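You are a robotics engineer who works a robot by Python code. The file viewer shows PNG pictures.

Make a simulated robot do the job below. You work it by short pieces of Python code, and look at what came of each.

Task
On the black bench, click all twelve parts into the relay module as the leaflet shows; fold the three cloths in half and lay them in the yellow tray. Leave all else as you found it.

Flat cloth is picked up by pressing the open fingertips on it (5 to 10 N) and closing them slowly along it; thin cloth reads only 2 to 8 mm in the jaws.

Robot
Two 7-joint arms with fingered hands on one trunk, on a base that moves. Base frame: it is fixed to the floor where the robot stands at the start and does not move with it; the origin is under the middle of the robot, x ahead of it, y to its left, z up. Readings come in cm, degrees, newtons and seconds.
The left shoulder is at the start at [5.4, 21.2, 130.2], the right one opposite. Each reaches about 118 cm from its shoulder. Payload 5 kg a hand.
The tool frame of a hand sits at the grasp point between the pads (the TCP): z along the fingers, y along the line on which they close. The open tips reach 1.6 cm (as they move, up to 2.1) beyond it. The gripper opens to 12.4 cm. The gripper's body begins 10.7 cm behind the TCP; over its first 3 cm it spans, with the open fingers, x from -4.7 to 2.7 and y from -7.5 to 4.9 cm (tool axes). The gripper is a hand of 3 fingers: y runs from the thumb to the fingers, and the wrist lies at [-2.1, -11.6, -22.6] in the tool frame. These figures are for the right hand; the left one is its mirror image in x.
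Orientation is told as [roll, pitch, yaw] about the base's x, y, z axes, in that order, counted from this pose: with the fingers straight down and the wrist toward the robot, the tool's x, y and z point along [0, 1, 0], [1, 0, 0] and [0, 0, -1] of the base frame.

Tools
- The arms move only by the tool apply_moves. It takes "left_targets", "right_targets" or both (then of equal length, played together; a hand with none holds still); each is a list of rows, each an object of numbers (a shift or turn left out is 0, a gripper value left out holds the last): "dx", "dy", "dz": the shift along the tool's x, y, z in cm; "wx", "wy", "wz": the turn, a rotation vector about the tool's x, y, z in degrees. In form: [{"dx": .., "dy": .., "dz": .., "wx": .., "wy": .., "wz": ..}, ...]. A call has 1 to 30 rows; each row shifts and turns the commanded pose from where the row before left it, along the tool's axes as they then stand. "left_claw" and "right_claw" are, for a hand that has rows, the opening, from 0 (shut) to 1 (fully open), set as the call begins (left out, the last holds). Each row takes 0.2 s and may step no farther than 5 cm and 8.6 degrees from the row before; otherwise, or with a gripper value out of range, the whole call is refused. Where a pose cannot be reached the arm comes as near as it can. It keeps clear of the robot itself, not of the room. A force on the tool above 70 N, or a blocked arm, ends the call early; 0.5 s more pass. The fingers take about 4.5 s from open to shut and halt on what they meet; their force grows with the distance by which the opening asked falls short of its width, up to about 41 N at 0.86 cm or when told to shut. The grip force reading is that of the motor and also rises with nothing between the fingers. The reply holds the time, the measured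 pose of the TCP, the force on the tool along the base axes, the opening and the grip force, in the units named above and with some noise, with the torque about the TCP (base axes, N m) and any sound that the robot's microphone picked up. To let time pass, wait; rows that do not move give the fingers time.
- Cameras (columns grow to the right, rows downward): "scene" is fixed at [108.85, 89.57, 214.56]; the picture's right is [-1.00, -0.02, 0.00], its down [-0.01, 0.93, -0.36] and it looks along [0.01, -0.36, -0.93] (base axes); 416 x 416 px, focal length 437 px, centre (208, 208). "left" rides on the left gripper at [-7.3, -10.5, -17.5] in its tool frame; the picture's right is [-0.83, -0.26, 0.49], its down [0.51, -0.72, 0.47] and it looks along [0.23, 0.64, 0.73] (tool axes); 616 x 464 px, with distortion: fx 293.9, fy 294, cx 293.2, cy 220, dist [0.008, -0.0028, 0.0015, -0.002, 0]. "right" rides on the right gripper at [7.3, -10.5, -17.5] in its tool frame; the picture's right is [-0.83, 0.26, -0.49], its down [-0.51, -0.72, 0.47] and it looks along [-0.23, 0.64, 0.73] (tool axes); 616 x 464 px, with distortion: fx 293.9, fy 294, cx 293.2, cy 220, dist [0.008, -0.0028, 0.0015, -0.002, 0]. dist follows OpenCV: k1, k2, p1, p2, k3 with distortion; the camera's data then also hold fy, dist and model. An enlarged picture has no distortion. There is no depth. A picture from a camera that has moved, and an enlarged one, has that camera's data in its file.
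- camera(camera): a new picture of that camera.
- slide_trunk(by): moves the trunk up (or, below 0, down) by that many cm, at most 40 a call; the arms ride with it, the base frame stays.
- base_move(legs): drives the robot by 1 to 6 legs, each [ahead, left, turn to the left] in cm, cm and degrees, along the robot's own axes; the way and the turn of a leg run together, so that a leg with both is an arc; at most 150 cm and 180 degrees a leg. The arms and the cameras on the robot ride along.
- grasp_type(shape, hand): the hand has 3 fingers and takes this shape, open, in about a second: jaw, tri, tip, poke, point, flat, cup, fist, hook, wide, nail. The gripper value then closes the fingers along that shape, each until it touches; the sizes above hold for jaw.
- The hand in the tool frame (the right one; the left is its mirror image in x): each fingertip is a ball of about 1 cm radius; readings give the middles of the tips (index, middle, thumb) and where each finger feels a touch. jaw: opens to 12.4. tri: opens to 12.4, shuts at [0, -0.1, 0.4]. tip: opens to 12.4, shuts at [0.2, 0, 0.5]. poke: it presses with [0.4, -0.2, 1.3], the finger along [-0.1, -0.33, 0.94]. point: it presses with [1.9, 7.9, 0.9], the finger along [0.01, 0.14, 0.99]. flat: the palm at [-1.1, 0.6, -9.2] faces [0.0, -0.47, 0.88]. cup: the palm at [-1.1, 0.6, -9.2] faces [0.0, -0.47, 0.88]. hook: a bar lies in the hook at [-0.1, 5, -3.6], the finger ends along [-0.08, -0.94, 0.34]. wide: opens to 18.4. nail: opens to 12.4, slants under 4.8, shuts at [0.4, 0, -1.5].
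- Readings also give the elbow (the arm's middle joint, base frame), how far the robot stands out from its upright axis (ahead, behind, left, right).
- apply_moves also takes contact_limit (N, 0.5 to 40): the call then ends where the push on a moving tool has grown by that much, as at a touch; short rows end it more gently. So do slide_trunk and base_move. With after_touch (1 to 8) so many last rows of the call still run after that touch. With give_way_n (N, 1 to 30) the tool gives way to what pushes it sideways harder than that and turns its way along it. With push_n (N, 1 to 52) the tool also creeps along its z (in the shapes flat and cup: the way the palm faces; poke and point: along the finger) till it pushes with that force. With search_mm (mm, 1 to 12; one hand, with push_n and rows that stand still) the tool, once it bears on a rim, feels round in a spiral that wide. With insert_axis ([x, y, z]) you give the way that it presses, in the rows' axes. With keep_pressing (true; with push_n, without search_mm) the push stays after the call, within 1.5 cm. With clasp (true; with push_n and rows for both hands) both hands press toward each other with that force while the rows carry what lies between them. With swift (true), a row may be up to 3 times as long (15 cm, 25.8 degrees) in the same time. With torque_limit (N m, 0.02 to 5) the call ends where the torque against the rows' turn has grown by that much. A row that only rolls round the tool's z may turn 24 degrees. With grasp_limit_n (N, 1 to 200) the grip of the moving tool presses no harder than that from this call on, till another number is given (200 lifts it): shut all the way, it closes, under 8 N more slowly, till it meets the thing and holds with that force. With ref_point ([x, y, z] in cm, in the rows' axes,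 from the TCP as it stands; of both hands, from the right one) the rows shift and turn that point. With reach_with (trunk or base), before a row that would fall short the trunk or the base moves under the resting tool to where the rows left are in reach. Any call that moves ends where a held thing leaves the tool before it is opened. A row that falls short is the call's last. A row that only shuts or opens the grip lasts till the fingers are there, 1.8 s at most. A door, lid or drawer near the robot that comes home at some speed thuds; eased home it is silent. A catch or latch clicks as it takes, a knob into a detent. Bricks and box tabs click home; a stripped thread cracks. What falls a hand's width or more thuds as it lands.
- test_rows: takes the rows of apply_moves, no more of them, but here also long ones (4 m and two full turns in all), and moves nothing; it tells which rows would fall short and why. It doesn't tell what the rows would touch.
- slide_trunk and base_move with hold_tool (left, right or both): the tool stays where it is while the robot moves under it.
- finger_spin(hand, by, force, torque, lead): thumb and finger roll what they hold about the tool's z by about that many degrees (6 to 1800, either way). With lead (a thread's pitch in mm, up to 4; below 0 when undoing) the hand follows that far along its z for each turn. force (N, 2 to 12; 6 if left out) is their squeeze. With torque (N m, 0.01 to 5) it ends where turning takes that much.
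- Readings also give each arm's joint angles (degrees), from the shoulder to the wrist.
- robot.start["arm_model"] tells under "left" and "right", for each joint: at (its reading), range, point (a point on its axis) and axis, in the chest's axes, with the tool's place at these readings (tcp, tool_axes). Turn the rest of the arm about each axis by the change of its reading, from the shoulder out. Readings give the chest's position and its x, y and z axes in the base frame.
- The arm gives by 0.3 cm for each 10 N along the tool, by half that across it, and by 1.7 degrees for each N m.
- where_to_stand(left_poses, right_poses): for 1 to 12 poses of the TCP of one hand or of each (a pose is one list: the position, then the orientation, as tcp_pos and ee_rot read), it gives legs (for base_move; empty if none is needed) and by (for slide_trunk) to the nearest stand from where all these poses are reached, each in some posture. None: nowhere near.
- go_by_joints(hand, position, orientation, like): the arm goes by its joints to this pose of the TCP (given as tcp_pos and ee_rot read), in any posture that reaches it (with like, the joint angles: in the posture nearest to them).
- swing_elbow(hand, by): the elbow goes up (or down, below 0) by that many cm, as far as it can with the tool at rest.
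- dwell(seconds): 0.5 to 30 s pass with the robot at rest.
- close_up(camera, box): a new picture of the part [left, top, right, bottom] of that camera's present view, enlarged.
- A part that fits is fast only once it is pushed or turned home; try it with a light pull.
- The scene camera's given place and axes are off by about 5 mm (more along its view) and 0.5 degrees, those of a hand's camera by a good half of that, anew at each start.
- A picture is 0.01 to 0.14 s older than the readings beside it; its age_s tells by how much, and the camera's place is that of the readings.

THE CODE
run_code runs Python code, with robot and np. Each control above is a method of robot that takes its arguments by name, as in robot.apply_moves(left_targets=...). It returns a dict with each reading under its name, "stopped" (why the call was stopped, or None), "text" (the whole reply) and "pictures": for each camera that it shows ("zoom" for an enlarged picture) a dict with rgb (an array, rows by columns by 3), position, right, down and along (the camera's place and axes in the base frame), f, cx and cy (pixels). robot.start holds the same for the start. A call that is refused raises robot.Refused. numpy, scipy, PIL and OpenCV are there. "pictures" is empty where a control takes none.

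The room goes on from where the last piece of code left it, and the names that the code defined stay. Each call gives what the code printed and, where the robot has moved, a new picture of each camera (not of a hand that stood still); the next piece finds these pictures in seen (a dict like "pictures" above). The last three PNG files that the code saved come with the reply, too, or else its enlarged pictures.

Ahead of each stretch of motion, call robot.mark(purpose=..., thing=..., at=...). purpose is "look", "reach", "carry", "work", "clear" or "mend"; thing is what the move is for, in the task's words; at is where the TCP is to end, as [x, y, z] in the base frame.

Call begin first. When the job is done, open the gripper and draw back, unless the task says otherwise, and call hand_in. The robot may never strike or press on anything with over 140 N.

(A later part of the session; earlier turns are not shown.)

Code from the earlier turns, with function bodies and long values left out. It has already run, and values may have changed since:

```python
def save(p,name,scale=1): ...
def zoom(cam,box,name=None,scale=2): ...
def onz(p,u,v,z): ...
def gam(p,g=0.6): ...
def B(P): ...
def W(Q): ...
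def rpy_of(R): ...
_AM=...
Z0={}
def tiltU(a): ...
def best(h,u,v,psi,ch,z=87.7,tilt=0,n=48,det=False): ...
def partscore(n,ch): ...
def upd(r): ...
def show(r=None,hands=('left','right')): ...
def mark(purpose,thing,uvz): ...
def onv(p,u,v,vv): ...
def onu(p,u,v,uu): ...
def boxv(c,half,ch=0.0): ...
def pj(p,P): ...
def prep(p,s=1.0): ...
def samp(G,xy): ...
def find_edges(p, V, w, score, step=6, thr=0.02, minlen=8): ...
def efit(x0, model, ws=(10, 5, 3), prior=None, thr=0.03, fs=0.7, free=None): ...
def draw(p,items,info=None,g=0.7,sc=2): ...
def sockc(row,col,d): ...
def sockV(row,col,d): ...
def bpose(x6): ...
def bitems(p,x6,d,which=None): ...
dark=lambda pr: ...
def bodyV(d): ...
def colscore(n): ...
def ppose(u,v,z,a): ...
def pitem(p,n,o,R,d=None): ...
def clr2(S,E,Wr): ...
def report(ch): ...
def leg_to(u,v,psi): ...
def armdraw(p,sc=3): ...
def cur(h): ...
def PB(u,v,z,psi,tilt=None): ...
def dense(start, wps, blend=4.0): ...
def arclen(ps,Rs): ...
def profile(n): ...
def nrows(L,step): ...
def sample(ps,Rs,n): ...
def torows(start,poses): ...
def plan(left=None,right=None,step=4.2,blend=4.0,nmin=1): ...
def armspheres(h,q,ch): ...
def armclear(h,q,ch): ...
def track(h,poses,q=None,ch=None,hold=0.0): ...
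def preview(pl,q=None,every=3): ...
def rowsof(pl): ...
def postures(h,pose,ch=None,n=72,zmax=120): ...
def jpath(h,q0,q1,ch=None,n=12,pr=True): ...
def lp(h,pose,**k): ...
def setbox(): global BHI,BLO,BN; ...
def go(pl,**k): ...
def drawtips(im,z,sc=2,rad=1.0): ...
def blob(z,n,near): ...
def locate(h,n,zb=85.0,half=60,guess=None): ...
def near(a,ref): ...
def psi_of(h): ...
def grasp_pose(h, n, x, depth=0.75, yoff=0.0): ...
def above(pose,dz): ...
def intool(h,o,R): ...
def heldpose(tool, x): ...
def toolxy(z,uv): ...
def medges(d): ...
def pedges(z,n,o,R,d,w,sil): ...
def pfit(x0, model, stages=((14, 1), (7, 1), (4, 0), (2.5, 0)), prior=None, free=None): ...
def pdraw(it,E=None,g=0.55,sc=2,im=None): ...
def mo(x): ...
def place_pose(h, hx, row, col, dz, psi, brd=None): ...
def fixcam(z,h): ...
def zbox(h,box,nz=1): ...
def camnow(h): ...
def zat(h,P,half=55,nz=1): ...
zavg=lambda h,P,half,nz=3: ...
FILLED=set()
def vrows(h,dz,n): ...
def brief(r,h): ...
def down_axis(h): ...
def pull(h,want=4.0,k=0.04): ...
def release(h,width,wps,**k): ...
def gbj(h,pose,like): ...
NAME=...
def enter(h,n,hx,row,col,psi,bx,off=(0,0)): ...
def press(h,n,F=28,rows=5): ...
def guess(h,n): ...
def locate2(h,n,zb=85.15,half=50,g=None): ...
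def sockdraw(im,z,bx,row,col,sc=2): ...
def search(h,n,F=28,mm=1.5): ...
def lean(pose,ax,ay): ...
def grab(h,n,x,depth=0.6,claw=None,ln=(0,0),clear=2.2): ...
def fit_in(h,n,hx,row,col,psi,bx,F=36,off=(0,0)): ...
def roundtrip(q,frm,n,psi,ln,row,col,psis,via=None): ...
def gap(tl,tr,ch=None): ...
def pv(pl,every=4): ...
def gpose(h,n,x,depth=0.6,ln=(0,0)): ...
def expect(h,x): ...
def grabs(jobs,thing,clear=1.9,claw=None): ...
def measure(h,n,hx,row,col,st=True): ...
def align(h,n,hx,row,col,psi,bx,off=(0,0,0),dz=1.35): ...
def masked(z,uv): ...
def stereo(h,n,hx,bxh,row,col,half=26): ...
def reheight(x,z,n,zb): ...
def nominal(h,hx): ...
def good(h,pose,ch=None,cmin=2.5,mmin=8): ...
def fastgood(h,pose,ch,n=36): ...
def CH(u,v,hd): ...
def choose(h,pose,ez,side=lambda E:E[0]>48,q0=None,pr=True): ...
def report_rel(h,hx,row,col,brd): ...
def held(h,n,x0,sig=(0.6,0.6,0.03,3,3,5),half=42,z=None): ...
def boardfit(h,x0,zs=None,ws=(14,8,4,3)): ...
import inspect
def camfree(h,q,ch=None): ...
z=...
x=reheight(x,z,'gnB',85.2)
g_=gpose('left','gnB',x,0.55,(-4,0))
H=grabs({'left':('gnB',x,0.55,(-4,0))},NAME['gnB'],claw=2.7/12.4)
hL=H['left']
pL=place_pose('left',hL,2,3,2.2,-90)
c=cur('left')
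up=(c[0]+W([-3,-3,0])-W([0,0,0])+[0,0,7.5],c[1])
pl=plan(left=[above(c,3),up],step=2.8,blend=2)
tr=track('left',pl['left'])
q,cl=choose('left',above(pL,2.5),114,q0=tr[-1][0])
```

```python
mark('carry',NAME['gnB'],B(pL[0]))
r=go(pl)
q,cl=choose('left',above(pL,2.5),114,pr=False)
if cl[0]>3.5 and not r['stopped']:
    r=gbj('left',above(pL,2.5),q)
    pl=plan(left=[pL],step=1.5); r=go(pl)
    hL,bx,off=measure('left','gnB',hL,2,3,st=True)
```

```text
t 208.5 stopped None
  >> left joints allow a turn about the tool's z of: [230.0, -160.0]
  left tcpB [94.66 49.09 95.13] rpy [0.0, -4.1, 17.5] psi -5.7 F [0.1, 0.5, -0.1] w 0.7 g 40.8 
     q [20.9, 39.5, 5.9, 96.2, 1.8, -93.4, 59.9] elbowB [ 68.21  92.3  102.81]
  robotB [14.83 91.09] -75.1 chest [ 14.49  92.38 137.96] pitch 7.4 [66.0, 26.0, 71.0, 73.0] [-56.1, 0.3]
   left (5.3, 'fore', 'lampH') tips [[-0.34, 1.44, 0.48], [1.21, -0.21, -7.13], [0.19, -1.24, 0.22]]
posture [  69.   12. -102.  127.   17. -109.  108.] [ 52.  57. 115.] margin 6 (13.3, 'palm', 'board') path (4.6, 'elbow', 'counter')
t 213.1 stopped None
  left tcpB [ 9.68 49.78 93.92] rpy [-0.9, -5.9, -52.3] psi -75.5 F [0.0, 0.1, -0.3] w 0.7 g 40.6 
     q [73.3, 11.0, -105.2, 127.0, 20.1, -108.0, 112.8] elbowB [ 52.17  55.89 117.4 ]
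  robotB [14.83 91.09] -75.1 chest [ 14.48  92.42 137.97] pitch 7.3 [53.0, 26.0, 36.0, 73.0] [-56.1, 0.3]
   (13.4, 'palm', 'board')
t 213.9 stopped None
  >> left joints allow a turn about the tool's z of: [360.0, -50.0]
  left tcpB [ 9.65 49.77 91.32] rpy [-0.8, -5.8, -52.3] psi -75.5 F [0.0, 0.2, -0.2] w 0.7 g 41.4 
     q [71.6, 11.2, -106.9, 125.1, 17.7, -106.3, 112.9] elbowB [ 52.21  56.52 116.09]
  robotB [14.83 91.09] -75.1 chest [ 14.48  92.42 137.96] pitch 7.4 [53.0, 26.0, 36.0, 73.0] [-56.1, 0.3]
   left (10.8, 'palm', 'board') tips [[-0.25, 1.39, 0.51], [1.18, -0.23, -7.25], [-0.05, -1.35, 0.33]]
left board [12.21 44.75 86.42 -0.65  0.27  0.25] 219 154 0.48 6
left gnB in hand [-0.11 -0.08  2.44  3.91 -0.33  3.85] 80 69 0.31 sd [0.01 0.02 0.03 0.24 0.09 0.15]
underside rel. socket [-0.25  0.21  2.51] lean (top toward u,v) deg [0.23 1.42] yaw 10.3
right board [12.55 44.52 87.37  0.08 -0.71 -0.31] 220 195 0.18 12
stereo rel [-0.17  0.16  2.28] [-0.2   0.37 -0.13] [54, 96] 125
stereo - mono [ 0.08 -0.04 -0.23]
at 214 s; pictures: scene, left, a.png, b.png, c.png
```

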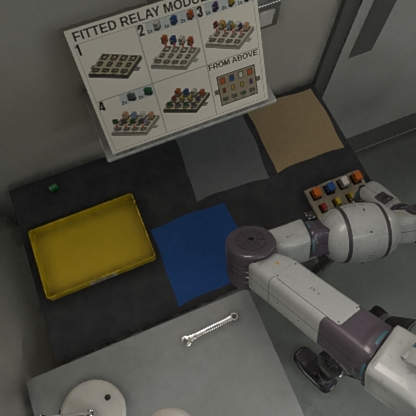

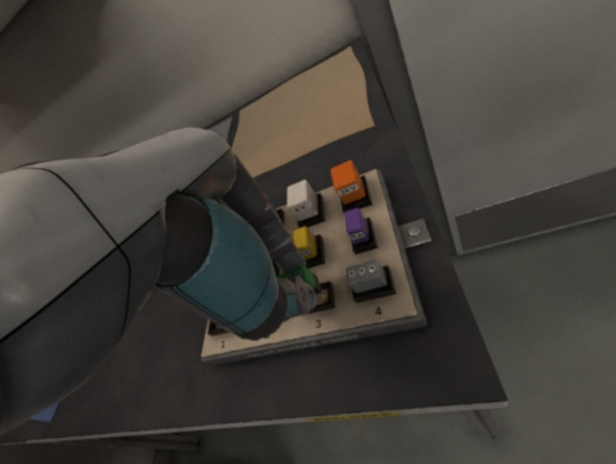

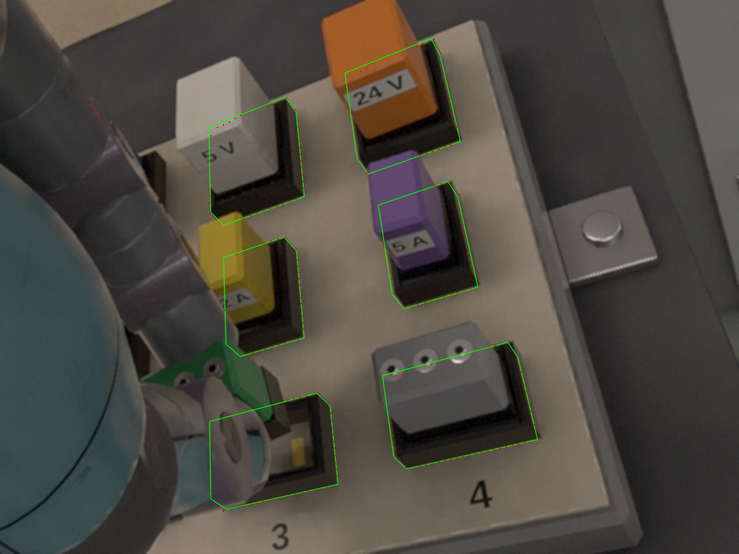

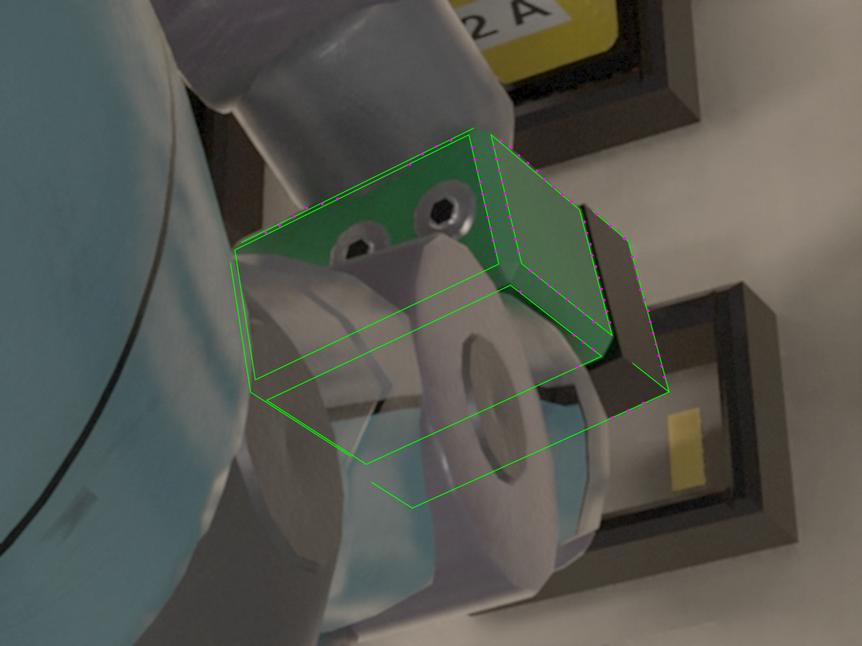

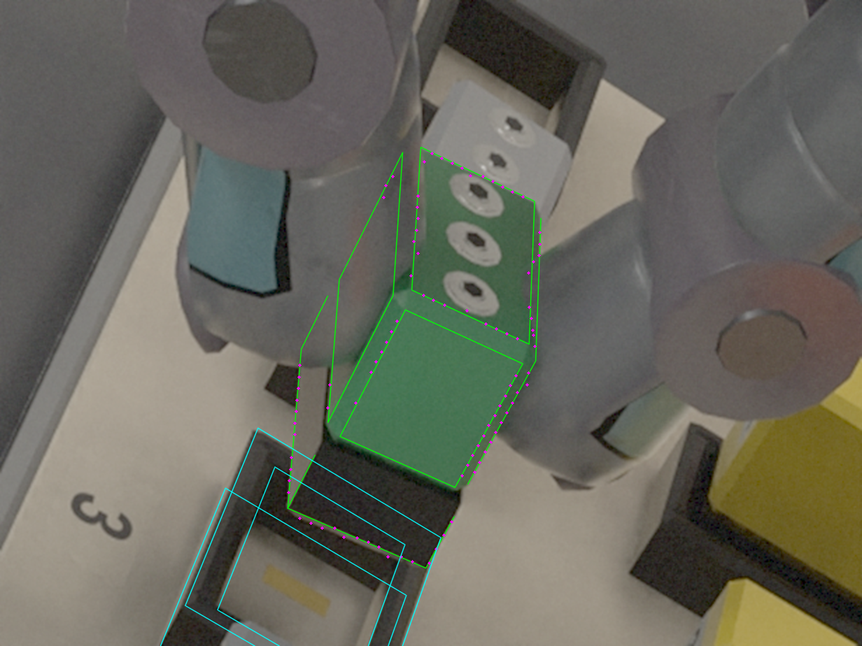

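```python
b2=bx.copy(); b2[2]+=0.15
ok=fit_in('left','gnB',hL,2,3,-90,b2,F=34,off=-off[:2]*0.7)
```

```text
t 217.9 stopped: stopped in row 17 (left hand): the force on the tool changed by as much as was asked; the commanded pose now lies on the row's line, as far along as the tool got | ["stopped in row 17 (left hand): the force on the tool changed by as much as was asked; the commanded pose now lies on the row's line, as far along as the tool got"]
   tcp [ 9.81 49.55 90.08] [0.0, -4.5, -62.8] F [-1.4, 2.4, 0.7] None T [0.02, 0.02, 0.02] w 0.72 g 41.3 touch [[-0.33, 0.78, 0.5], None, [-0.02, -0.58, 0.29]]
underside rel. socket [-0.09  0.08  1.11] lean (top toward u,v) deg [-0.11 -0.05] yaw -0.1
CHECK depth [-0.09  0.08  1.11]
at 218 s; pictures: scene, left
```

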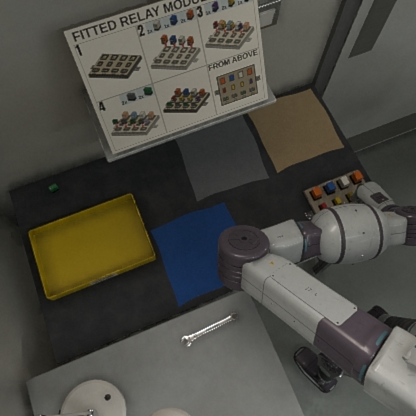

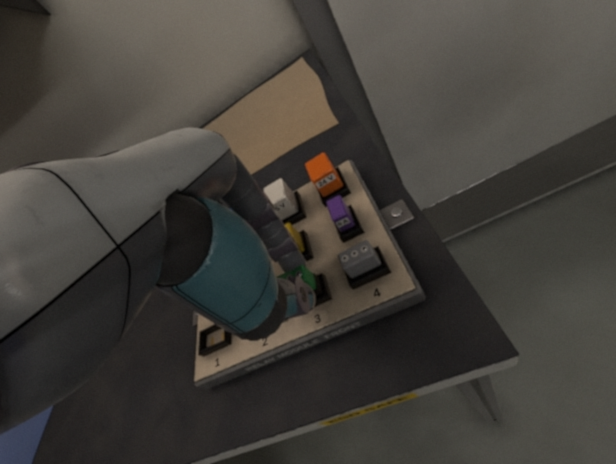

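```python
hL2,bx2,off2=measure('left','gnB',hL,2,3,st=True)
```

```text
left board [12.15 44.89 86.62  0.28 -0.06  0.56] 212 188 0.29 6
left gnB in hand [-0.14 -0.14  2.44  5.34 -0.93  5.8 ] 75 67 0.23 sd [0.01 0.02 0.03 0.26 0.11 0.14]
underside rel. socket [-0.03  0.03  1.  ] lean (top toward u,v) deg [ 0.76 -0.55] yaw -2.4
right board [12.56 44.53 87.36  0.17 -0.75 -0.3 ] 218 187 0.19 12
stereo rel [-0.01 -0.03  0.93] [-0.71 -0.11 -0.72] [75, 105] 126
stereo - mono [ 0.02 -0.05 -0.06]
at 218 s; pictures: a.png, b.png, c.png
```

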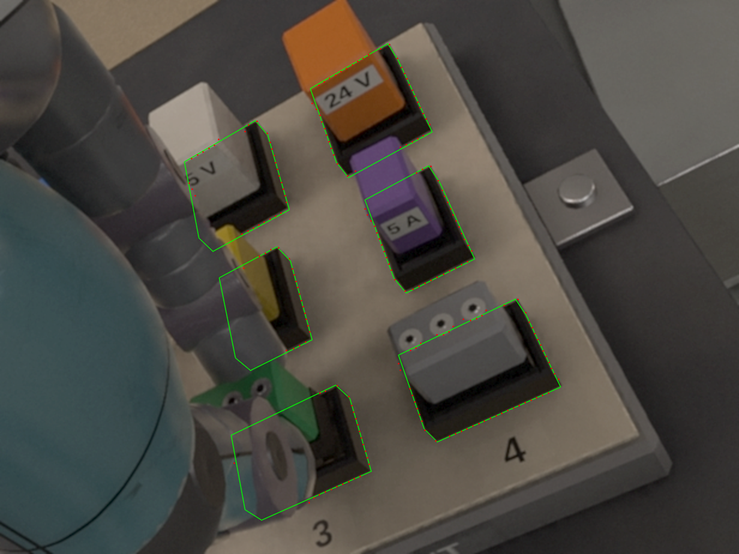

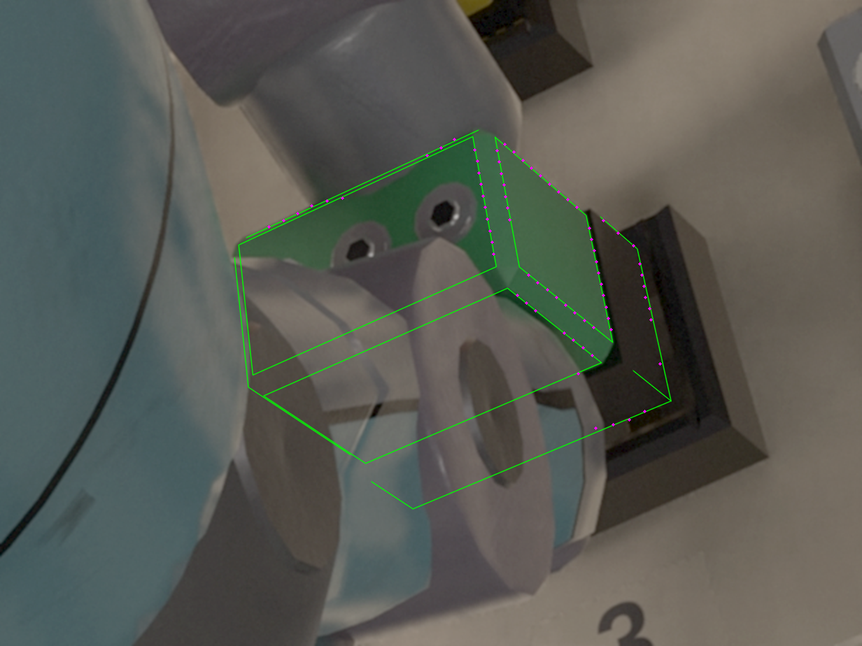

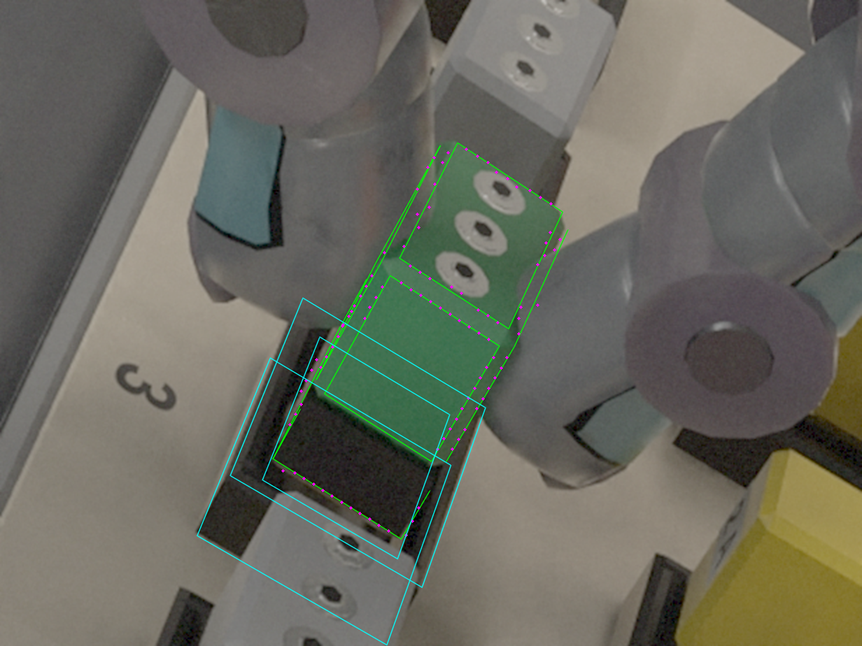

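```python
hL=hL2; b2=bx2.copy(); b2[:2]+=-off2[:2]*0.7+[0,0.03]
p1=place_pose('left',hL,2,3,0.95,-90,b2); mark('work',NAME['gnB'],B(p1[0])-[0,0,0.95])
a=plan(left=[p1],step=0.8,nmin=2)['left']+[above(p1,-0.2*k) for k in range(1,6)]
r=robot.apply_moves(**rowsof({'left':a}),contact_limit=9); brief(r,'left')
d=report_rel('left',hL,2,3,bx2)
if d[2]<0.9:
    ok=press('left','gnB',34); d=report_rel('left',hL,2,3,bx2)
    if ok:
        pull('left',want=4,k=0.044)
```

```text
t 219.6 stopped: stopped in row 6 (left hand): the force on the tool changed by as much as was asked; the commanded pose now lies on the row's line, as far along as the tool got | ["stopped in row 6 (left hand): the force on the tool changed by as much as was asked; the commanded pose now lies on the row's line, as far along as the tool got"]
   tcp [ 9.81 49.56 90.01] [0.6, -5.2, -60.7] F [-2.1, 3.0, 2.4] None T [0.02, 0.06, -0.01] w 0.7 g 41.0 touch [[-0.3, 0.71, 0.44], None, [-0.06, -0.63, 0.29]]
underside rel. socket [-0.    0.01  0.93] lean (top toward u,v) deg [0.13 0.11] yaw -0.2
at 220 s; pictures: scene
```

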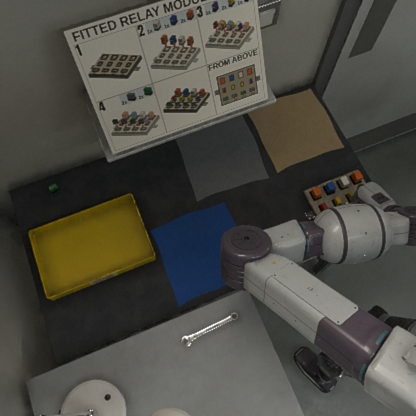

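```python
b2[:2]+=[-0.02,0.11]
p1=place_pose('left',hL,2,3,0.85,-90,b2); mark('work',NAME['gnB'],B(p1[0])-[0,0,0.85])
a=[p1]+[above(p1,-0.2*k) for k in range(1,5)]
r=robot.apply_moves(**rowsof({'left':a}),contact_limit=8); brief(r,'left')
d=report_rel('left',hL,2,3,bx2)
if d[2]<0.88:
    ok=press('left','gnB',34); d=report_rel('left',hL,2,3,bx2)
    if ok:
        pull('left',want=4,k=0.044)
```

```text
t 221.0 stopped: stopped in row 5 (left hand): the force on the tool changed by as much as was asked; the commanded pose now lies on the row's line, as far along as the tool got | ["stopped in row 5 (left hand): the force on the tool changed by as much as was asked; the commanded pose now lies on the row's line, as far along as the tool got"]
   tcp [ 9.74 49.64 89.94] [1.1, -5.6, -60.2] F [-0.2, 0.2, 2.6] None T [-0.05, -0.03, 0.01] w 0.7 g 40.6 touch [[-0.32, 0.85, 0.55], None, [-0.12, -0.57, 0.28]]
underside rel. socket [-0.04  0.06  0.86] lean (top toward u,v) deg [-0.4   0.46] yaw 0.3
t 222.3 stopped: None | ['heard: snap']
   tcp [ 9.68 49.66 89.17] [0.7, -5.9, -60.1] F [0.0, 0.5, 28.6] [-0.84, 0.89, 18.77] T [-0.11, 0.03, 0.05] w 0.78 g 40.4 touch [[-0.2, 0.93, 0.43], None, [0.1, -0.51, 0.26]]
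underside rel. socket [-0.12  0.07  0.09] lean (top toward u,v) deg [-0.04  0.8 ] yaw 0.4
t 223.5 stopped: None | []
   tcp [ 9.74 49.63 89.29] [1.0, -5.5, -60.2] F [-3.8, 0.5, -3.1] [-3.5, 0.62, -2.96] T [-0.03, 0.05, 0.01] w 0.72 g 41.2 touch [[-0.16, 0.78, 0.48], None, [0.0, -0.55, 0.26]]
   rose 0.12 for 1.43 asked
at 224 s; pictures: scene, left
```

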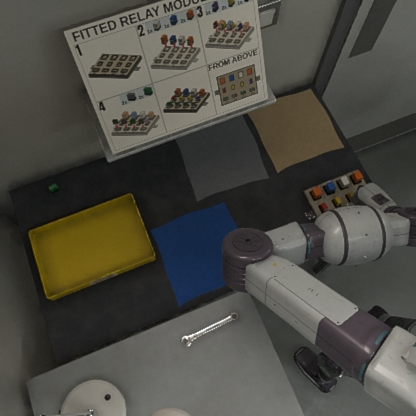

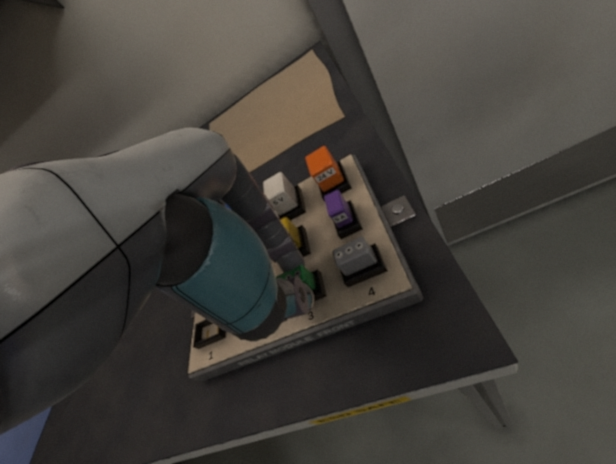

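```python
FILLED.add((2,3))
print(robot.start['text'][:2500] if 'text' in robot.start else robot.start.keys())
sc=robot.camera(camera='scene')['pictures']['scene']; save(gam(sc),'a.png',2.2)
```

```text
time: 0.0
left_tcp_pos: [69.09, 50.58, 103.71]
left_ee_rot: [-0.1, 0.2, 0.2]
left_ft_force: [0.0, 0.0, 0.0]
left_ft_torque: [0.0, 0.0, 0.0]
left_width: 12.35
left_grip_force: 0.0
left_shape: jaw
left_fingertips: [[-0.94, 7.14, 0.46], [1.66, 7.1, 0.5], [-0.07, -7.24, 0.19]]
left_joint angles: [44.8, 39.4, 10.8, 106.1, 40.7, -96.2, 2.4]
left_elbow: [23.41, 52.11, 98.11]
right_tcp_pos: [60.38, -0.51, 105.91]
right_ee_rot: [0.0, -0.6, 0.1]
right_ft_force: [0.0, 0.0, 0.0]
right_ft_torque: [0.0, 0.0, 0.0]
right_width: 12.37
right_grip_force: 0.1
right_shape: jaw
right_fingertips: [[0.88, 7.13, 0.37], [-1.6, 7.17, 0.47], [-0.05, -7.26, 0.21]]
right_joint angles: [43.0, -22.8, -14.5, 127.9, -28.0, -114.4, -3.6]
right_elbow: [25.0, -1.81, 90.91]
trunk travel left (down, up): [-49.0, 7.4]
robot x, y, heading: [0.16, -0.12, 0.0]
stands out: [79.0, 26.0, 61.0, 30.0]
chest position: [3.52, 0.02, 130.87]
chest axes: [[0.9336, 0.0, -0.3584], [0.0, 1.0, 0.0], [0.3584, 0.0, 0.9336]]
at 224 s; pictures: a.png
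```

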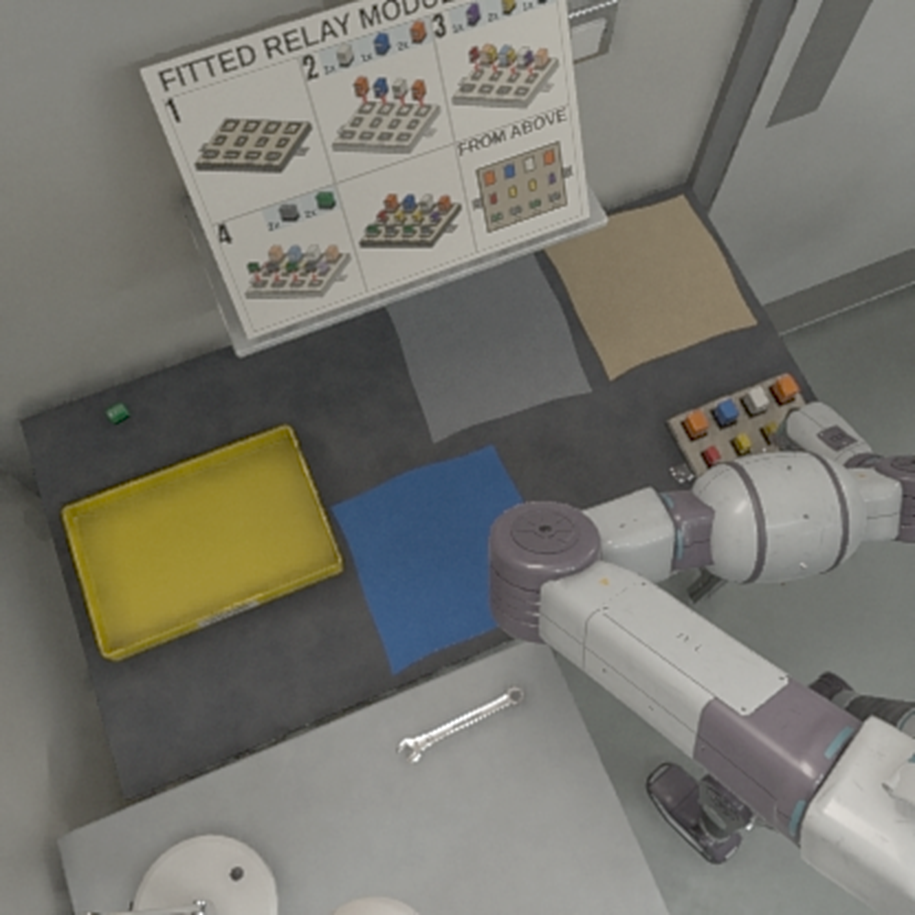

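```python
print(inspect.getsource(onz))
for px,z in (((655,770),4),((735,858),4),((822,680),4)):
    print(np.round(B(onz(sc,np.array(px)/2.2,z))) if True else '')
```

```text
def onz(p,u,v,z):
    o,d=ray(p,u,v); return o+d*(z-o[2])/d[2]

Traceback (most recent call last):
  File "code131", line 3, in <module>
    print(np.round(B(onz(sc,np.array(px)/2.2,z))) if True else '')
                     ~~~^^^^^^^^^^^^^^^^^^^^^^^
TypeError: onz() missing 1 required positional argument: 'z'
at 224 s; pictures: none, as the robot has not moved
```

```python
TG={'gnA':('left',lean(PB(95.5,6.4,87.6,-75),-4,0)),'s21':('left',lean(PB(19.5,49.7,89.3,-85),-4,0)),
 'bL':('left',PB(69,43,87,-95)),'bR':('right',PB(49,43,87,-80)),'gL':('left',PB(50,15,87,-95)),'gR':('right',PB(30,15,87,-80)),
 'tL':('left',PB(23,15,87,-98)),'tR':('right',PB(3,15,87,-82)),'TL':('left',PB(100,24,100,-90)),'TR':('right',PB(80,24,100,-75)),
 'TL2':('left',lean(PB(100,35,88,-90),-30,0)),'TR2':('right',lean(PB(80,35,88,-75),-30,0))}
print(' '*16,' '.join('%4s'%k for k in TG))
for u,v in ((24,84),(26,80),(22,80),(26,88)):
    for hd in (-80,-70,-60,-50):
        ch=CH(u,v,hd); print('%16s'%str((u,v,hd)),' '.join('%4d'%len(fastgood(h,p,ch,n=72)) for h,p in TG.values()))
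```

```text
gnA  s21   bL   bR   gL   gR   tL   tR   TL   TR  TL2  TR2
   (24, 84, -80)   36    8    4   18   14   13   15   17   21    0   14    0
   (24, 84, -70)   48   14    3   17   13   13   19   17   20    5   14    6
   (24, 84, -60)    0   17    5   11   14   13   16   16   18   12   15   17
   (24, 84, -50)    0   18    5    9   18   13   10   22   14   13    6   17
   (26, 80, -80)   33    0    3   16   12   13   13   17   22    0   13    0
   (26, 80, -70)   34    9    3   12   12   12   13   16   21    8   13   10
   (26, 80, -60)   45   13    3    9   13   12   15   16   17    9   15   17
   (26, 80, -50)    0   18    5    4   14   12   13   19   12   10    2   16
   (22, 80, -80)   33    0    4   16   13   13   14   17   22    0   13    0
   (22, 80, -70)   37    0    5   10   13   13   14   17   22    2   15    0
   (22, 80, -60)    0   19    5    8   13   13   18   17   21   10   15   16
   (22, 80, -50)    0   20    6    4   14   12   15   18   16   10   14   17
   (26, 88, -80)   44   10    3   22   14   16   20   20   19    0   14    0
   (26, 88, -70)    0   14    3   19   15   15   17   17   19    8   14   13
   (26, 88, -60)    0   15    5   16   19   15   14   18   17   13   13   16
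   (26, 88, -50)    0   17    6   14   17   14    0   29   12   16    2   16
at 224 s; pictures: none, as the robot has not moved
```

```python
for px,z in (((655,770),4),((735,858),4),((822,680),4)):
    print(np.round(B(onz(sc,px[0]/2.2,px[1]/2.2,z))))
rc=robot.camera(camera='right')['pictures']['right']; save(gam(rc),'a.png',1.7)
lc=robot.camera(camera='left')['pictures']['left']; save(gam(lc),'b.png',1.3)
```

```text
[29. 81.  4.]
[ 22. 103.   4.]
[-12.  78.   4.]
at 224 s; pictures: a.png, b.png
```

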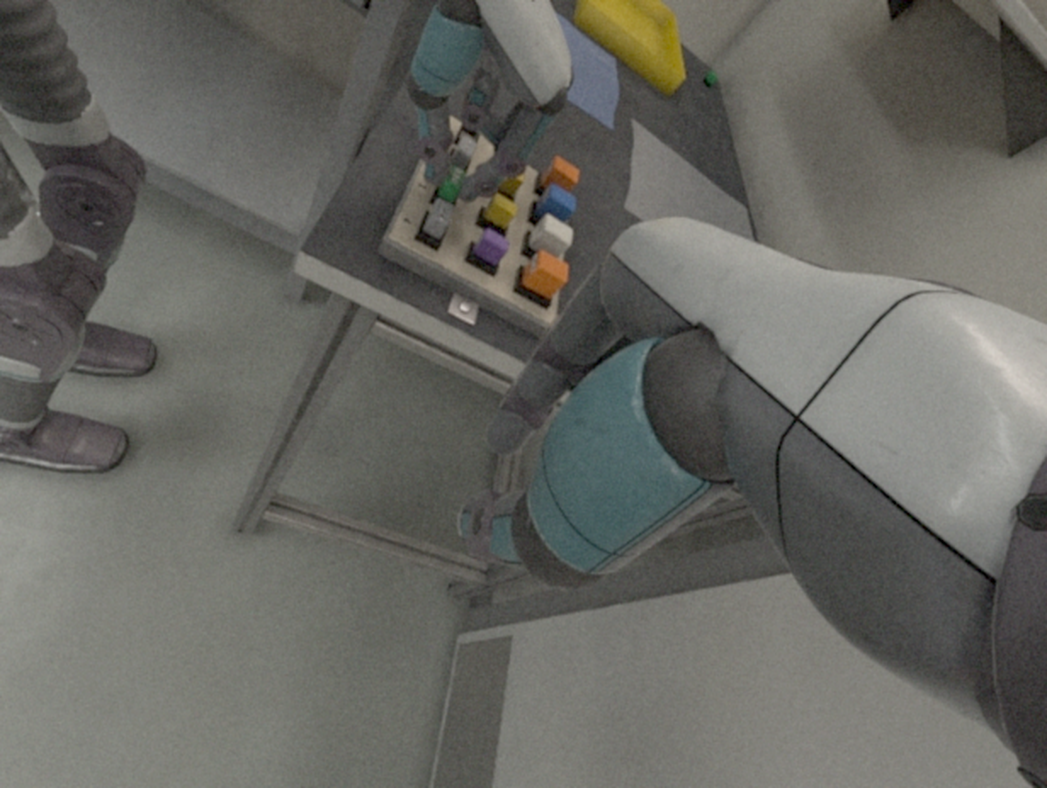

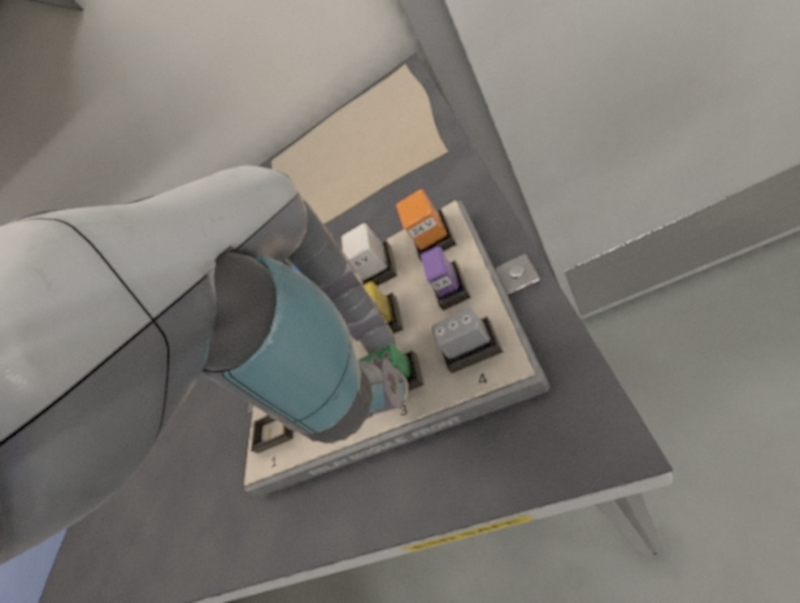

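```python
zt=zoom('scene',[20,170,170,320]); save(gam(zt),'a.png',2)
zc=zoom('scene',[165,70,355,260]); save(gam(zc),'b.png',2)
```

```text
at 224 s; pictures: a.png, b.png
```

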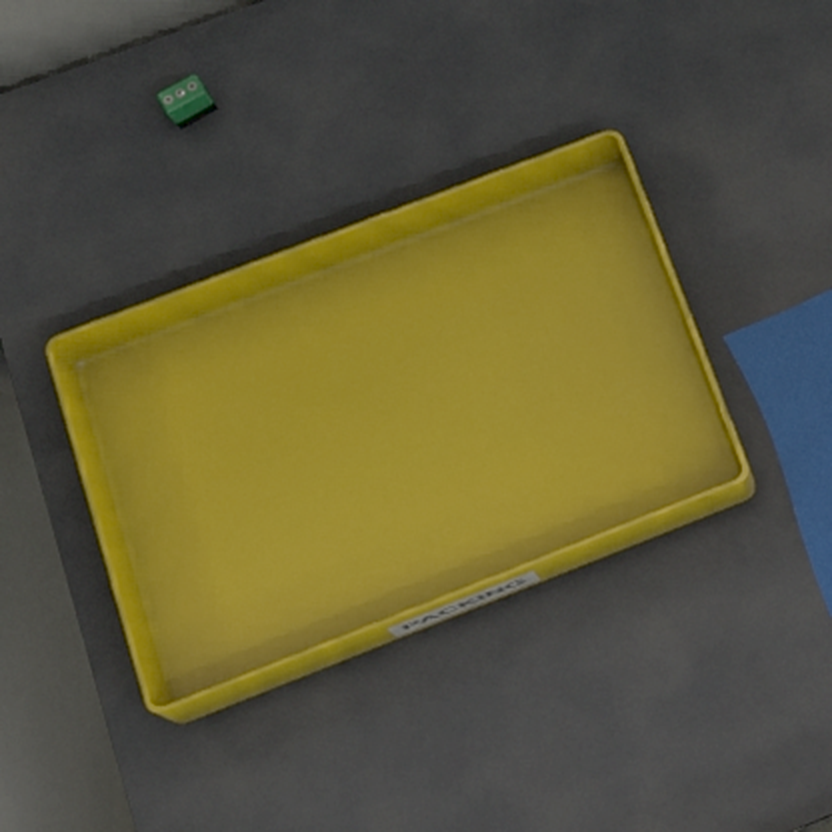

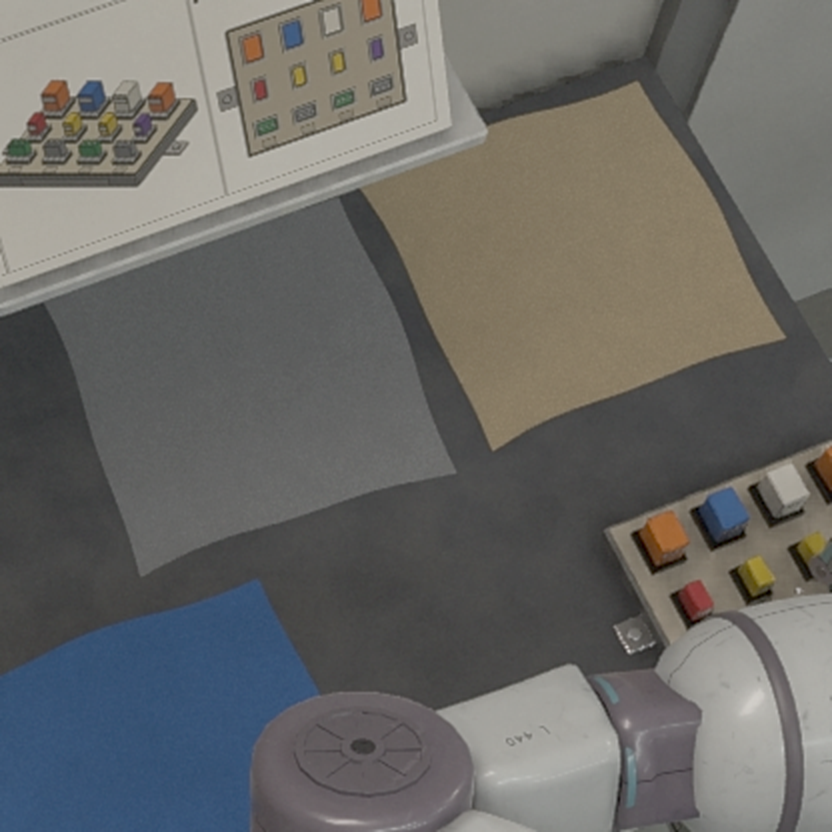

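```python
def bpt(z,px,h,s=2): return np.round(B(onz(z,px[0]/s,px[1]/s,h)),1)
for nm,px,h in (('rim FL',(45,342),88.8),('rim FR',(620,126),88.8),('rim NR',(752,482),88.8),('rim NL',(148,716),88.8),('floor FL',(78,364),85.4),('floor FR',(622,163),85.4),('base NR',(757,496),85),('base NL',(180,725),85)):
    print(nm,bpt(zt,px,h))
for nm,px in (('tan BR',(638,81)),('tan FR',(786,338)),('tan FL',(494,451)),('grey FR',(456,472)),('grey FL',(140,577)),('blue BR',(259,580))):
    print(nm,bpt(zc,px,85.2))
print('blue BL',bpt(zt,(723,336),85.2),'blue FL',bpt(sc,(395,672),85.2,2.2))
```

```text
rim FL [106.3  17.5  88.8]
rim FR [73.3 17.3 88.8]
rim NR [73.4 39.4 88.8]
rim NL [106.4  39.3  88.8]
floor FL [105.9  17.9  85.4]
floor FR [74.  17.9 85.4]
base NR [73.5 39.2 85. ]
base NL [106.   39.3  85. ]
tan BR [ 2.   1.7 85.2]
tan FR [ 2.2 27.  85.2]
tan FL [27.  27.1 85.2]
grey FR [30.3 27.6 85.2]
grey FL [55.2 26.5 85.2]
blue BR [47.2 30.  85.2]
blue BL [72.1 29.9 85.2] blue FL [72.  54.7 85.2]
at 224 s; pictures: none, as the robot has not moved
```

```python
def pair(u,v,z,pl_=-96,pr_=-82,ln=0,half=10,rot=0):
    a=np.radians(rot); d=np.array([np.cos(a),np.sin(a)])*half
    return {'left':lean(PB(u+d[0],v+d[1],z,pl_+rot),ln,0),'right':lean(PB(u-d[0],v-d[1],z,pr_+rot),ln,0)}
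def path2(start,wps,step=4.2,blend=4.0):
    D={h:dense(start[h],[w[h] for w in wps],blend) for h in start}
    n=max(nrows(arclen(*d)[-1],step) for d in D.values())
    return {h:sample(*d,n) for h,d in D.items()}
def margin(h,q):
    lo,hi=_AM[h]['rg'].T; m=np.minimum(q-lo,hi-q); return round(float(m.min())),int(m.argmin())+1
def simseq(ch,q0,segs,pr=True):
    q=dict(q0); start=segs[0][1][0]; res=[]
    for nm,wps in segs[1:]:
        pl=path2(start,wps); tr={h:track(h,pl[h],q[h],ch) for h in pl}
        s='%-8s gap %.1f'%(nm,gap(tr['left'],tr['right'],ch))
        for h in pl:
            q[h]=tr[h][-1][0]; s+=' | %s err %.1f m%s %s el%s'%(h[0],max(t[2] for t in tr[h]),min(margin(h,t[0]) for t in tr[h]),min(t[3] for t in tr[h]),np.round(tr[h][-1][1]).astype(int))
        if pr: print(s)
        start=wps[-1]
    return q
TP=dict(pl_=-90,pr_=-76)
segs=[('0',[pair(59.3,43.3,90)]),('blue',[pair(59.3,43.3,87)]),
 ('b>T',[pair(59.3,43.3,103),pair(89.5,22,103,**TP),pair(89.5,22,97,**TP)]),('lay',[pair(89.5,34,88,ln=-15,**TP)]),
 ('T>g',[pair(89.5,35,96,ln=-15,**TP),pair(55,30,96),pair(41.8,15.5,91),pair(41.8,15.5,87)]),
 ('g>T',[pair(41.8,19,94),pair(45,31,103),pair(75,30,103,**TP),pair(89.5,22,103,**TP),pair(89.5,22,97,**TP)]),('lay',[pair(89.5,34,88,ln=-15,**TP)]),
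 ('T>t',[pair(89.5,35,96,ln=-15,**TP),pair(30,28,96),pair(14.1,15.5,91,-98,-84),pair(14.1,15.5,87,-98,-84)]),
 ('t>T',[pair(14.1,19,94,-98,-84),pair(18,30,103),pair(75,30,103,**TP),pair(89.5,22,103,**TP),pair(89.5,22,97,**TP)]),('lay',[pair(89.5,34,88,ln=-15,**TP)])]
ch=CH(25,82,-63)
for h in ('left','right'):
    print(h)
    for q,E,c in fastgood(h,segs[0][1][0][h],ch,n=72): print('  ',np.round(q).astype(int),np.round(E),c,camfree(h,q,ch)[1:])
```

```text
left
   [ 14  39 -16 120  43 -72  -1] [ 74.  97. 101.] (3.0, 'elbow', 'counter') (1.0, 10.7)
   [ 16  43 -20 120  44 -69   3] [ 76.  98. 103.] (5.2, 'elbow', 'counter') (0.2, 10.8)
   [ 18  47 -25 120  45 -66   6] [ 79.  98. 105.] (5.1, 'fore', 'lampH') (-0.5, 10.7)
   [ 21  51 -30 120  46 -63   9] [ 81.  98. 108.] (3.4, 'upper', 'lampH') (-1.3, 10.7)
right
   [  82   21 -112  124   34 -100  129] [ 14.  26. 125.] (6.3, 'fore', 'shelf') (-8.4, 6.7)
   [  78   23 -108  124   31 -102  125] [ 12.  27. 122.] (7.8, 'fore', 'shelf') (-8.4, 6.8)
   [  74   24 -103  124   28 -104  121] [ 11.  28. 119.] (9.4, 'fore', 'shelf') (-8.3, 6.8)
   [   9    1  -40  124  -30 -103   47] [10. 69. 90.] (4.6, 'elbow', 'bench') (-4.9, 9.6)
   [   7   -3  -38  124  -33 -100   43] [12. 72. 90.] (7.4, 'fore', 'bench') (-4.6, 9.7)
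   [  4  -6 -35 124 -36 -98  39] [13. 75. 90.] (9.4, 'fore', 'bench') (-4.3, 9.9)
   [  2 -10 -33 124 -38 -95  35] [15. 78. 91.] (10.3, 'fore', 'bench') (-4.0, 10.0)
at 224 s; pictures: none, as the robot has not moved
```

```python
def pickq(h,pose,ch,ez,side=lambda E:True):
    ps=[p for p in postures(h,pose,ch=ch,n=144,zmax=128) if side(p[1]) and p[3][0]>0]
    return min(ps,key=lambda p:abs(p[1][2]-ez))[0]
for st in ((25,82,-63),(24,86,-66)):
    ch=CH(*st); s0=segs[0][1][0]
    for rz,sd in ((91,lambda E:E[1]>60),(112,lambda E:E[1]<50)):
        try:
            q0={'left':pickq('left',s0['left'],ch,103,lambda E:E[0]>50),'right':pickq('right',s0['right'],ch,rz,sd)}
        except Exception as e: print(e); continue
        print(st,np.round(q0['left']),np.round(q0['right'])); simseq(ch,q0,segs)
```

```text
(25, 82, -63) [ 16.  43. -20. 120.  44. -69.   3.] [  17.    8.  -47.  124.  -22. -108.   57.]
blue     gap 3.7 | l err 0.0 m(27, 4) (4.5, 'elbow', 'counter') el[ 76  98 102] | r err 0.0 m(11, 6) (-0.1, 'elbow', 'bench') el[ 6 62 91]
b>T      gap 3.7 | l err 0.0 m(19, 4) (-2.9, 'upper', 'lampH') el[ 81  72 113] | r err 0.0 m(0, 2) (-0.9, 'elbow', 'board') el[ 38  54 106]
lay      gap 4.0 | l err 0.0 m(48, 6) (-1.6, 'upper', 'lampH') el[ 79  89 105] | r err 0.0 m(1, 2) (4.2, 'fore', 'counter') el[32 63 98]
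T>g      gap 3.7 | l err 0.0 m(34, 4) (1.5, 'fore', 'lampA1') el[ 64  69 100] | r err 0.0 m(2, 2) (-1.9, 'fore', 'board') el[ 5 60 91]
g>T      gap 3.7 | l err 0.0 m(24, 6) (-1.8, 'upper', 'lampH') el[ 80  72 112] | r err 0.0 m(1, 2) (-1.7, 'fore', 'board') el[ 37  53 106]
lay      gap 4.0 | l err 0.0 m(46, 6) (-0.7, 'upper', 'lampH') el[ 78  88 103] | r err 0.0 m(2, 2) (4.3, 'fore', 'counter') el[32 62 98]
T>t      gap 3.7 | l err 0.0 m(15, 2) (-1.9, 'elbow', 'counter') el[47 65 98] | r err 0.0 m(3, 2) (0.7, 'elbow', 'bench') el[-13  66  94]
t>T      gap 3.3 | l err 0.0 m(13, 6) (-1.2, 'elbow', 'counter') el[ 78  70 111] | r err 2.1 m(0, 4) (-1.6, 'elbow', 'board') el[ 35  48 107]
lay      gap 4.0 | l err 0.0 m(42, 6) (1.8, 'fore', 'lampB') el[ 74  85 101] | r err 0.0 m(8, 2) (6.0, 'fore', 'counter') el[30 56 99]
(25, 82, -63) [ 16.  43. -20. 120.  44. -69.   3.] [  62.   25.  -92.  124.   20. -109.  110.]
blue     gap 3.7 | l err 0.0 m(27, 4) (4.5, 'elbow', 'counter') el[ 76  98 102] | r err 0.0 m(9, 6) (9.5, 'palm', 'bench') el[  7  32 111]
b>T      gap 3.7 | l err 0.0 m(19, 4) (-2.9, 'upper', 'lampH') el[ 81  72 113] | r err 0.0 m(0, 6) (-0.2, 'palm', 'shelf') el[ 31  33 124]
lay      gap 4.0 | l err 0.0 m(48, 6) (-1.6, 'upper', 'lampH') el[ 79  89 105] | r err 0.0 m(19, 2) (3.5, 'fore', 'shelf') el[ 32  37 117]
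T>g      gap 3.7 | l err 0.0 m(34, 4) (1.5, 'fore', 'lampA1') el[ 64  69 100] | r err 0.0 m(15, 6) (1.8, 'wrist', 'shelf') el[-14  31 124]
g>T      gap 3.7 | l err 0.0 m(24, 6) (-1.8, 'upper', 'lampH') el[ 80  72 112] | r err 0.0 m(9, 4) (-0.4, 'palm', 'shelf') el[ 31  33 124]
lay      gap 4.0 | l err 0.0 m(46, 6) (-0.7, 'upper', 'lampH') el[ 78  88 103] | r err 0.0 m(18, 2) (3.4, 'fore', 'shelf') el[ 33  37 118]
T>t      gap 3.7 | l err 0.0 m(15, 2) (-1.9, 'elbow', 'counter') el[47 65 98] | r err 0.0 m(6, 4) (3.1, 'fore', 'shelf') el[-32  44 134]
t>T      gap 3.3 | l err 0.0 m(13, 6) (-1.2, 'elbow', 'counter') el[ 78  70 111] | r err 2.1 m(0, 4) (-0.3, 'fore', 'shelf') el[ 31  32 126]
lay      gap 4.0 | l err 0.0 m(42, 6) (1.8, 'fore', 'lampB') el[ 74  85 101] | r err 0.0 m(18, 2) (3.2, 'fore', 'shelf') el[ 33  36 120]
(24, 86, -66) [ 19.  44. -21. 116.  44. -68.   4.] [  17.    4.  -43.  119.  -23. -103.   51.]
blue     gap 3.7 | l err 0.0 m(30, 4) (5.2, 'elbow', 'counter') el[ 76  98 103] | r err 0.0 m(15, 6) (3.8, 'elbow', 'bench') el[ 8 67 91]
b>T      gap 3.7 | l err 0.0 m(23, 4) (-4.1, 'upper', 'lampH') el[ 80  72 115] | r err 0.0 m(0, 2) (-0.2, 'palm', 'shelf') el[ 37  54 110]
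lay      gap 4.0 | l err 0.0 m(50, 6) (-2.7, 'upper', 'lampH') el[ 79  89 106] | r err 0.0 m(1, 2) (5.3, 'fore', 'counter') el[ 32  63 100]
T>g      gap 3.7 | l err 0.0 m(35, 2) (1.6, 'fore', 'lampA1') el[ 63  70 101] | r err 0.0 m(2, 2) (-0.5, 'fore', 'board') el[ 4 60 93]
g>T      gap 3.7 | l err 0.0 m(26, 6) (-3.0, 'upper', 'lampH') el[ 79  71 115] | r err 0.0 m(1, 2) (-0.4, 'palm', 'shelf') el[ 37  53 110]
lay      gap 4.0 | l err 0.0 m(48, 6) (-1.8, 'upper', 'lampH') el[ 78  88 105] | r err 0.0 m(1, 2) (5.4, 'fore', 'counter') el[ 31  62 100]
T>t      gap 3.7 | l err 0.0 m(16, 2) (-0.6, 'elbow', 'counter') el[47 65 99] | r err 0.0 m(3, 2) (1.7, 'elbow', 'bench') el[-15  66  96]
t>T      gap 3.7 | l err 0.0 m(15, 6) (-0.4, 'upper', 'lampH') el[ 77  70 113] | r err 0.0 m(3, 4) (-0.3, 'palm', 'shelf') el[ 35  51 111]
lay      gap 4.0 | l err 0.0 m(45, 6) (0.4, 'upper', 'lampH') el[ 75  86 102] | r err 0.0 m(5, 2) (6.1, 'palm', 'shelf') el[ 30  59 101]
(24, 86, -66) [ 19.  44. -21. 116.  44. -68.   4.] [  64.   24.  -91.  119.   21. -104.  105.]
blue     gap 3.7 | l err 0.0 m(30, 4) (5.2, 'elbow', 'counter') el[ 76  98 103] | r err 0.0 m(13, 6) (9.5, 'palm', 'bench') el[  5  37 112]
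b>T      gap 3.7 | l err 0.0 m(23, 4) (-4.1, 'upper', 'lampH') el[ 80  72 115] | r err 0.0 m(2, 6) (-0.2, 'palm', 'shelf') el[ 31  39 122]
lay      gap 4.0 | l err 0.0 m(50, 6) (-2.7, 'upper', 'lampH') el[ 79  89 106] | r err 0.0 m(16, 2) (6.1, 'palm', 'shelf') el[ 30  43 116]
T>g      gap 3.7 | l err 0.0 m(35, 2) (1.6, 'fore', 'lampA1') el[ 63  70 101] | r err 0.0 m(16, 2) (1.8, 'wrist', 'shelf') el[-14  36 120]
g>T      gap 3.7 | l err 0.0 m(26, 6) (-3.0, 'upper', 'lampH') el[ 79  71 115] | r err 0.0 m(16, 4) (-0.4, 'palm', 'shelf') el[ 31  39 123]
lay      gap 4.0 | l err 0.0 m(48, 6) (-1.8, 'upper', 'lampH') el[ 78  88 105] | r err 0.0 m(16, 2) (6.1, 'palm', 'shelf') el[ 31  42 116]
T>t      gap 3.7 | l err 0.0 m(16, 2) (-0.6, 'elbow', 'counter') el[47 65 99] | r err 0.0 m(12, 4) (7.4, 'palm', 'tray') el[-32  47 131]
t>T      gap 3.7 | l err 0.0 m(15, 6) (-0.4, 'upper', 'lampH') el[ 77  70 113] | r err 0.0 m(3, 4) (-0.3, 'palm', 'shelf') el[ 31  39 124]
lay      gap 4.0 | l err 0.0 m(45, 6) (0.4, 'upper', 'lampH') el[ 75  86 102] | r err 0.0 m(15, 2) (6.1, 'palm', 'shelf') el[ 31  42 118]
at 224 s; pictures: none, as the robot has not moved
```

```python
print({k:(v.shape if hasattr(v,'shape') else v) for k,v in _AM['left'].items()})
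import os; print(os.cpu_count())
try:
    import numba; print('numba')
except Exception as e: print(e)
print(np.round(Z0['left'][2],1), np.round(Z0['left'][0],1))
```

```text
{'at': (7,), 'pt': (7, 3), 'ax': (7, 3), 'tcp': (3,), 'R': (3, 3), 'rg': (7, 2)}
2
No module named 'numba'
[[  2.   12.8   0. ]
 [  2.   21.2   0. ]
 [  2.   21.2 -14.4]
 [  5.6  21.2 -47.8]
 [  2.   21.2 -62. ]
 [  2.   21.2 -92. ]
 [  2.   21.2 -97.5]] [  -2.3   19.1 -117. ]
at 224 s; pictures: none, as the robot has not moved
```

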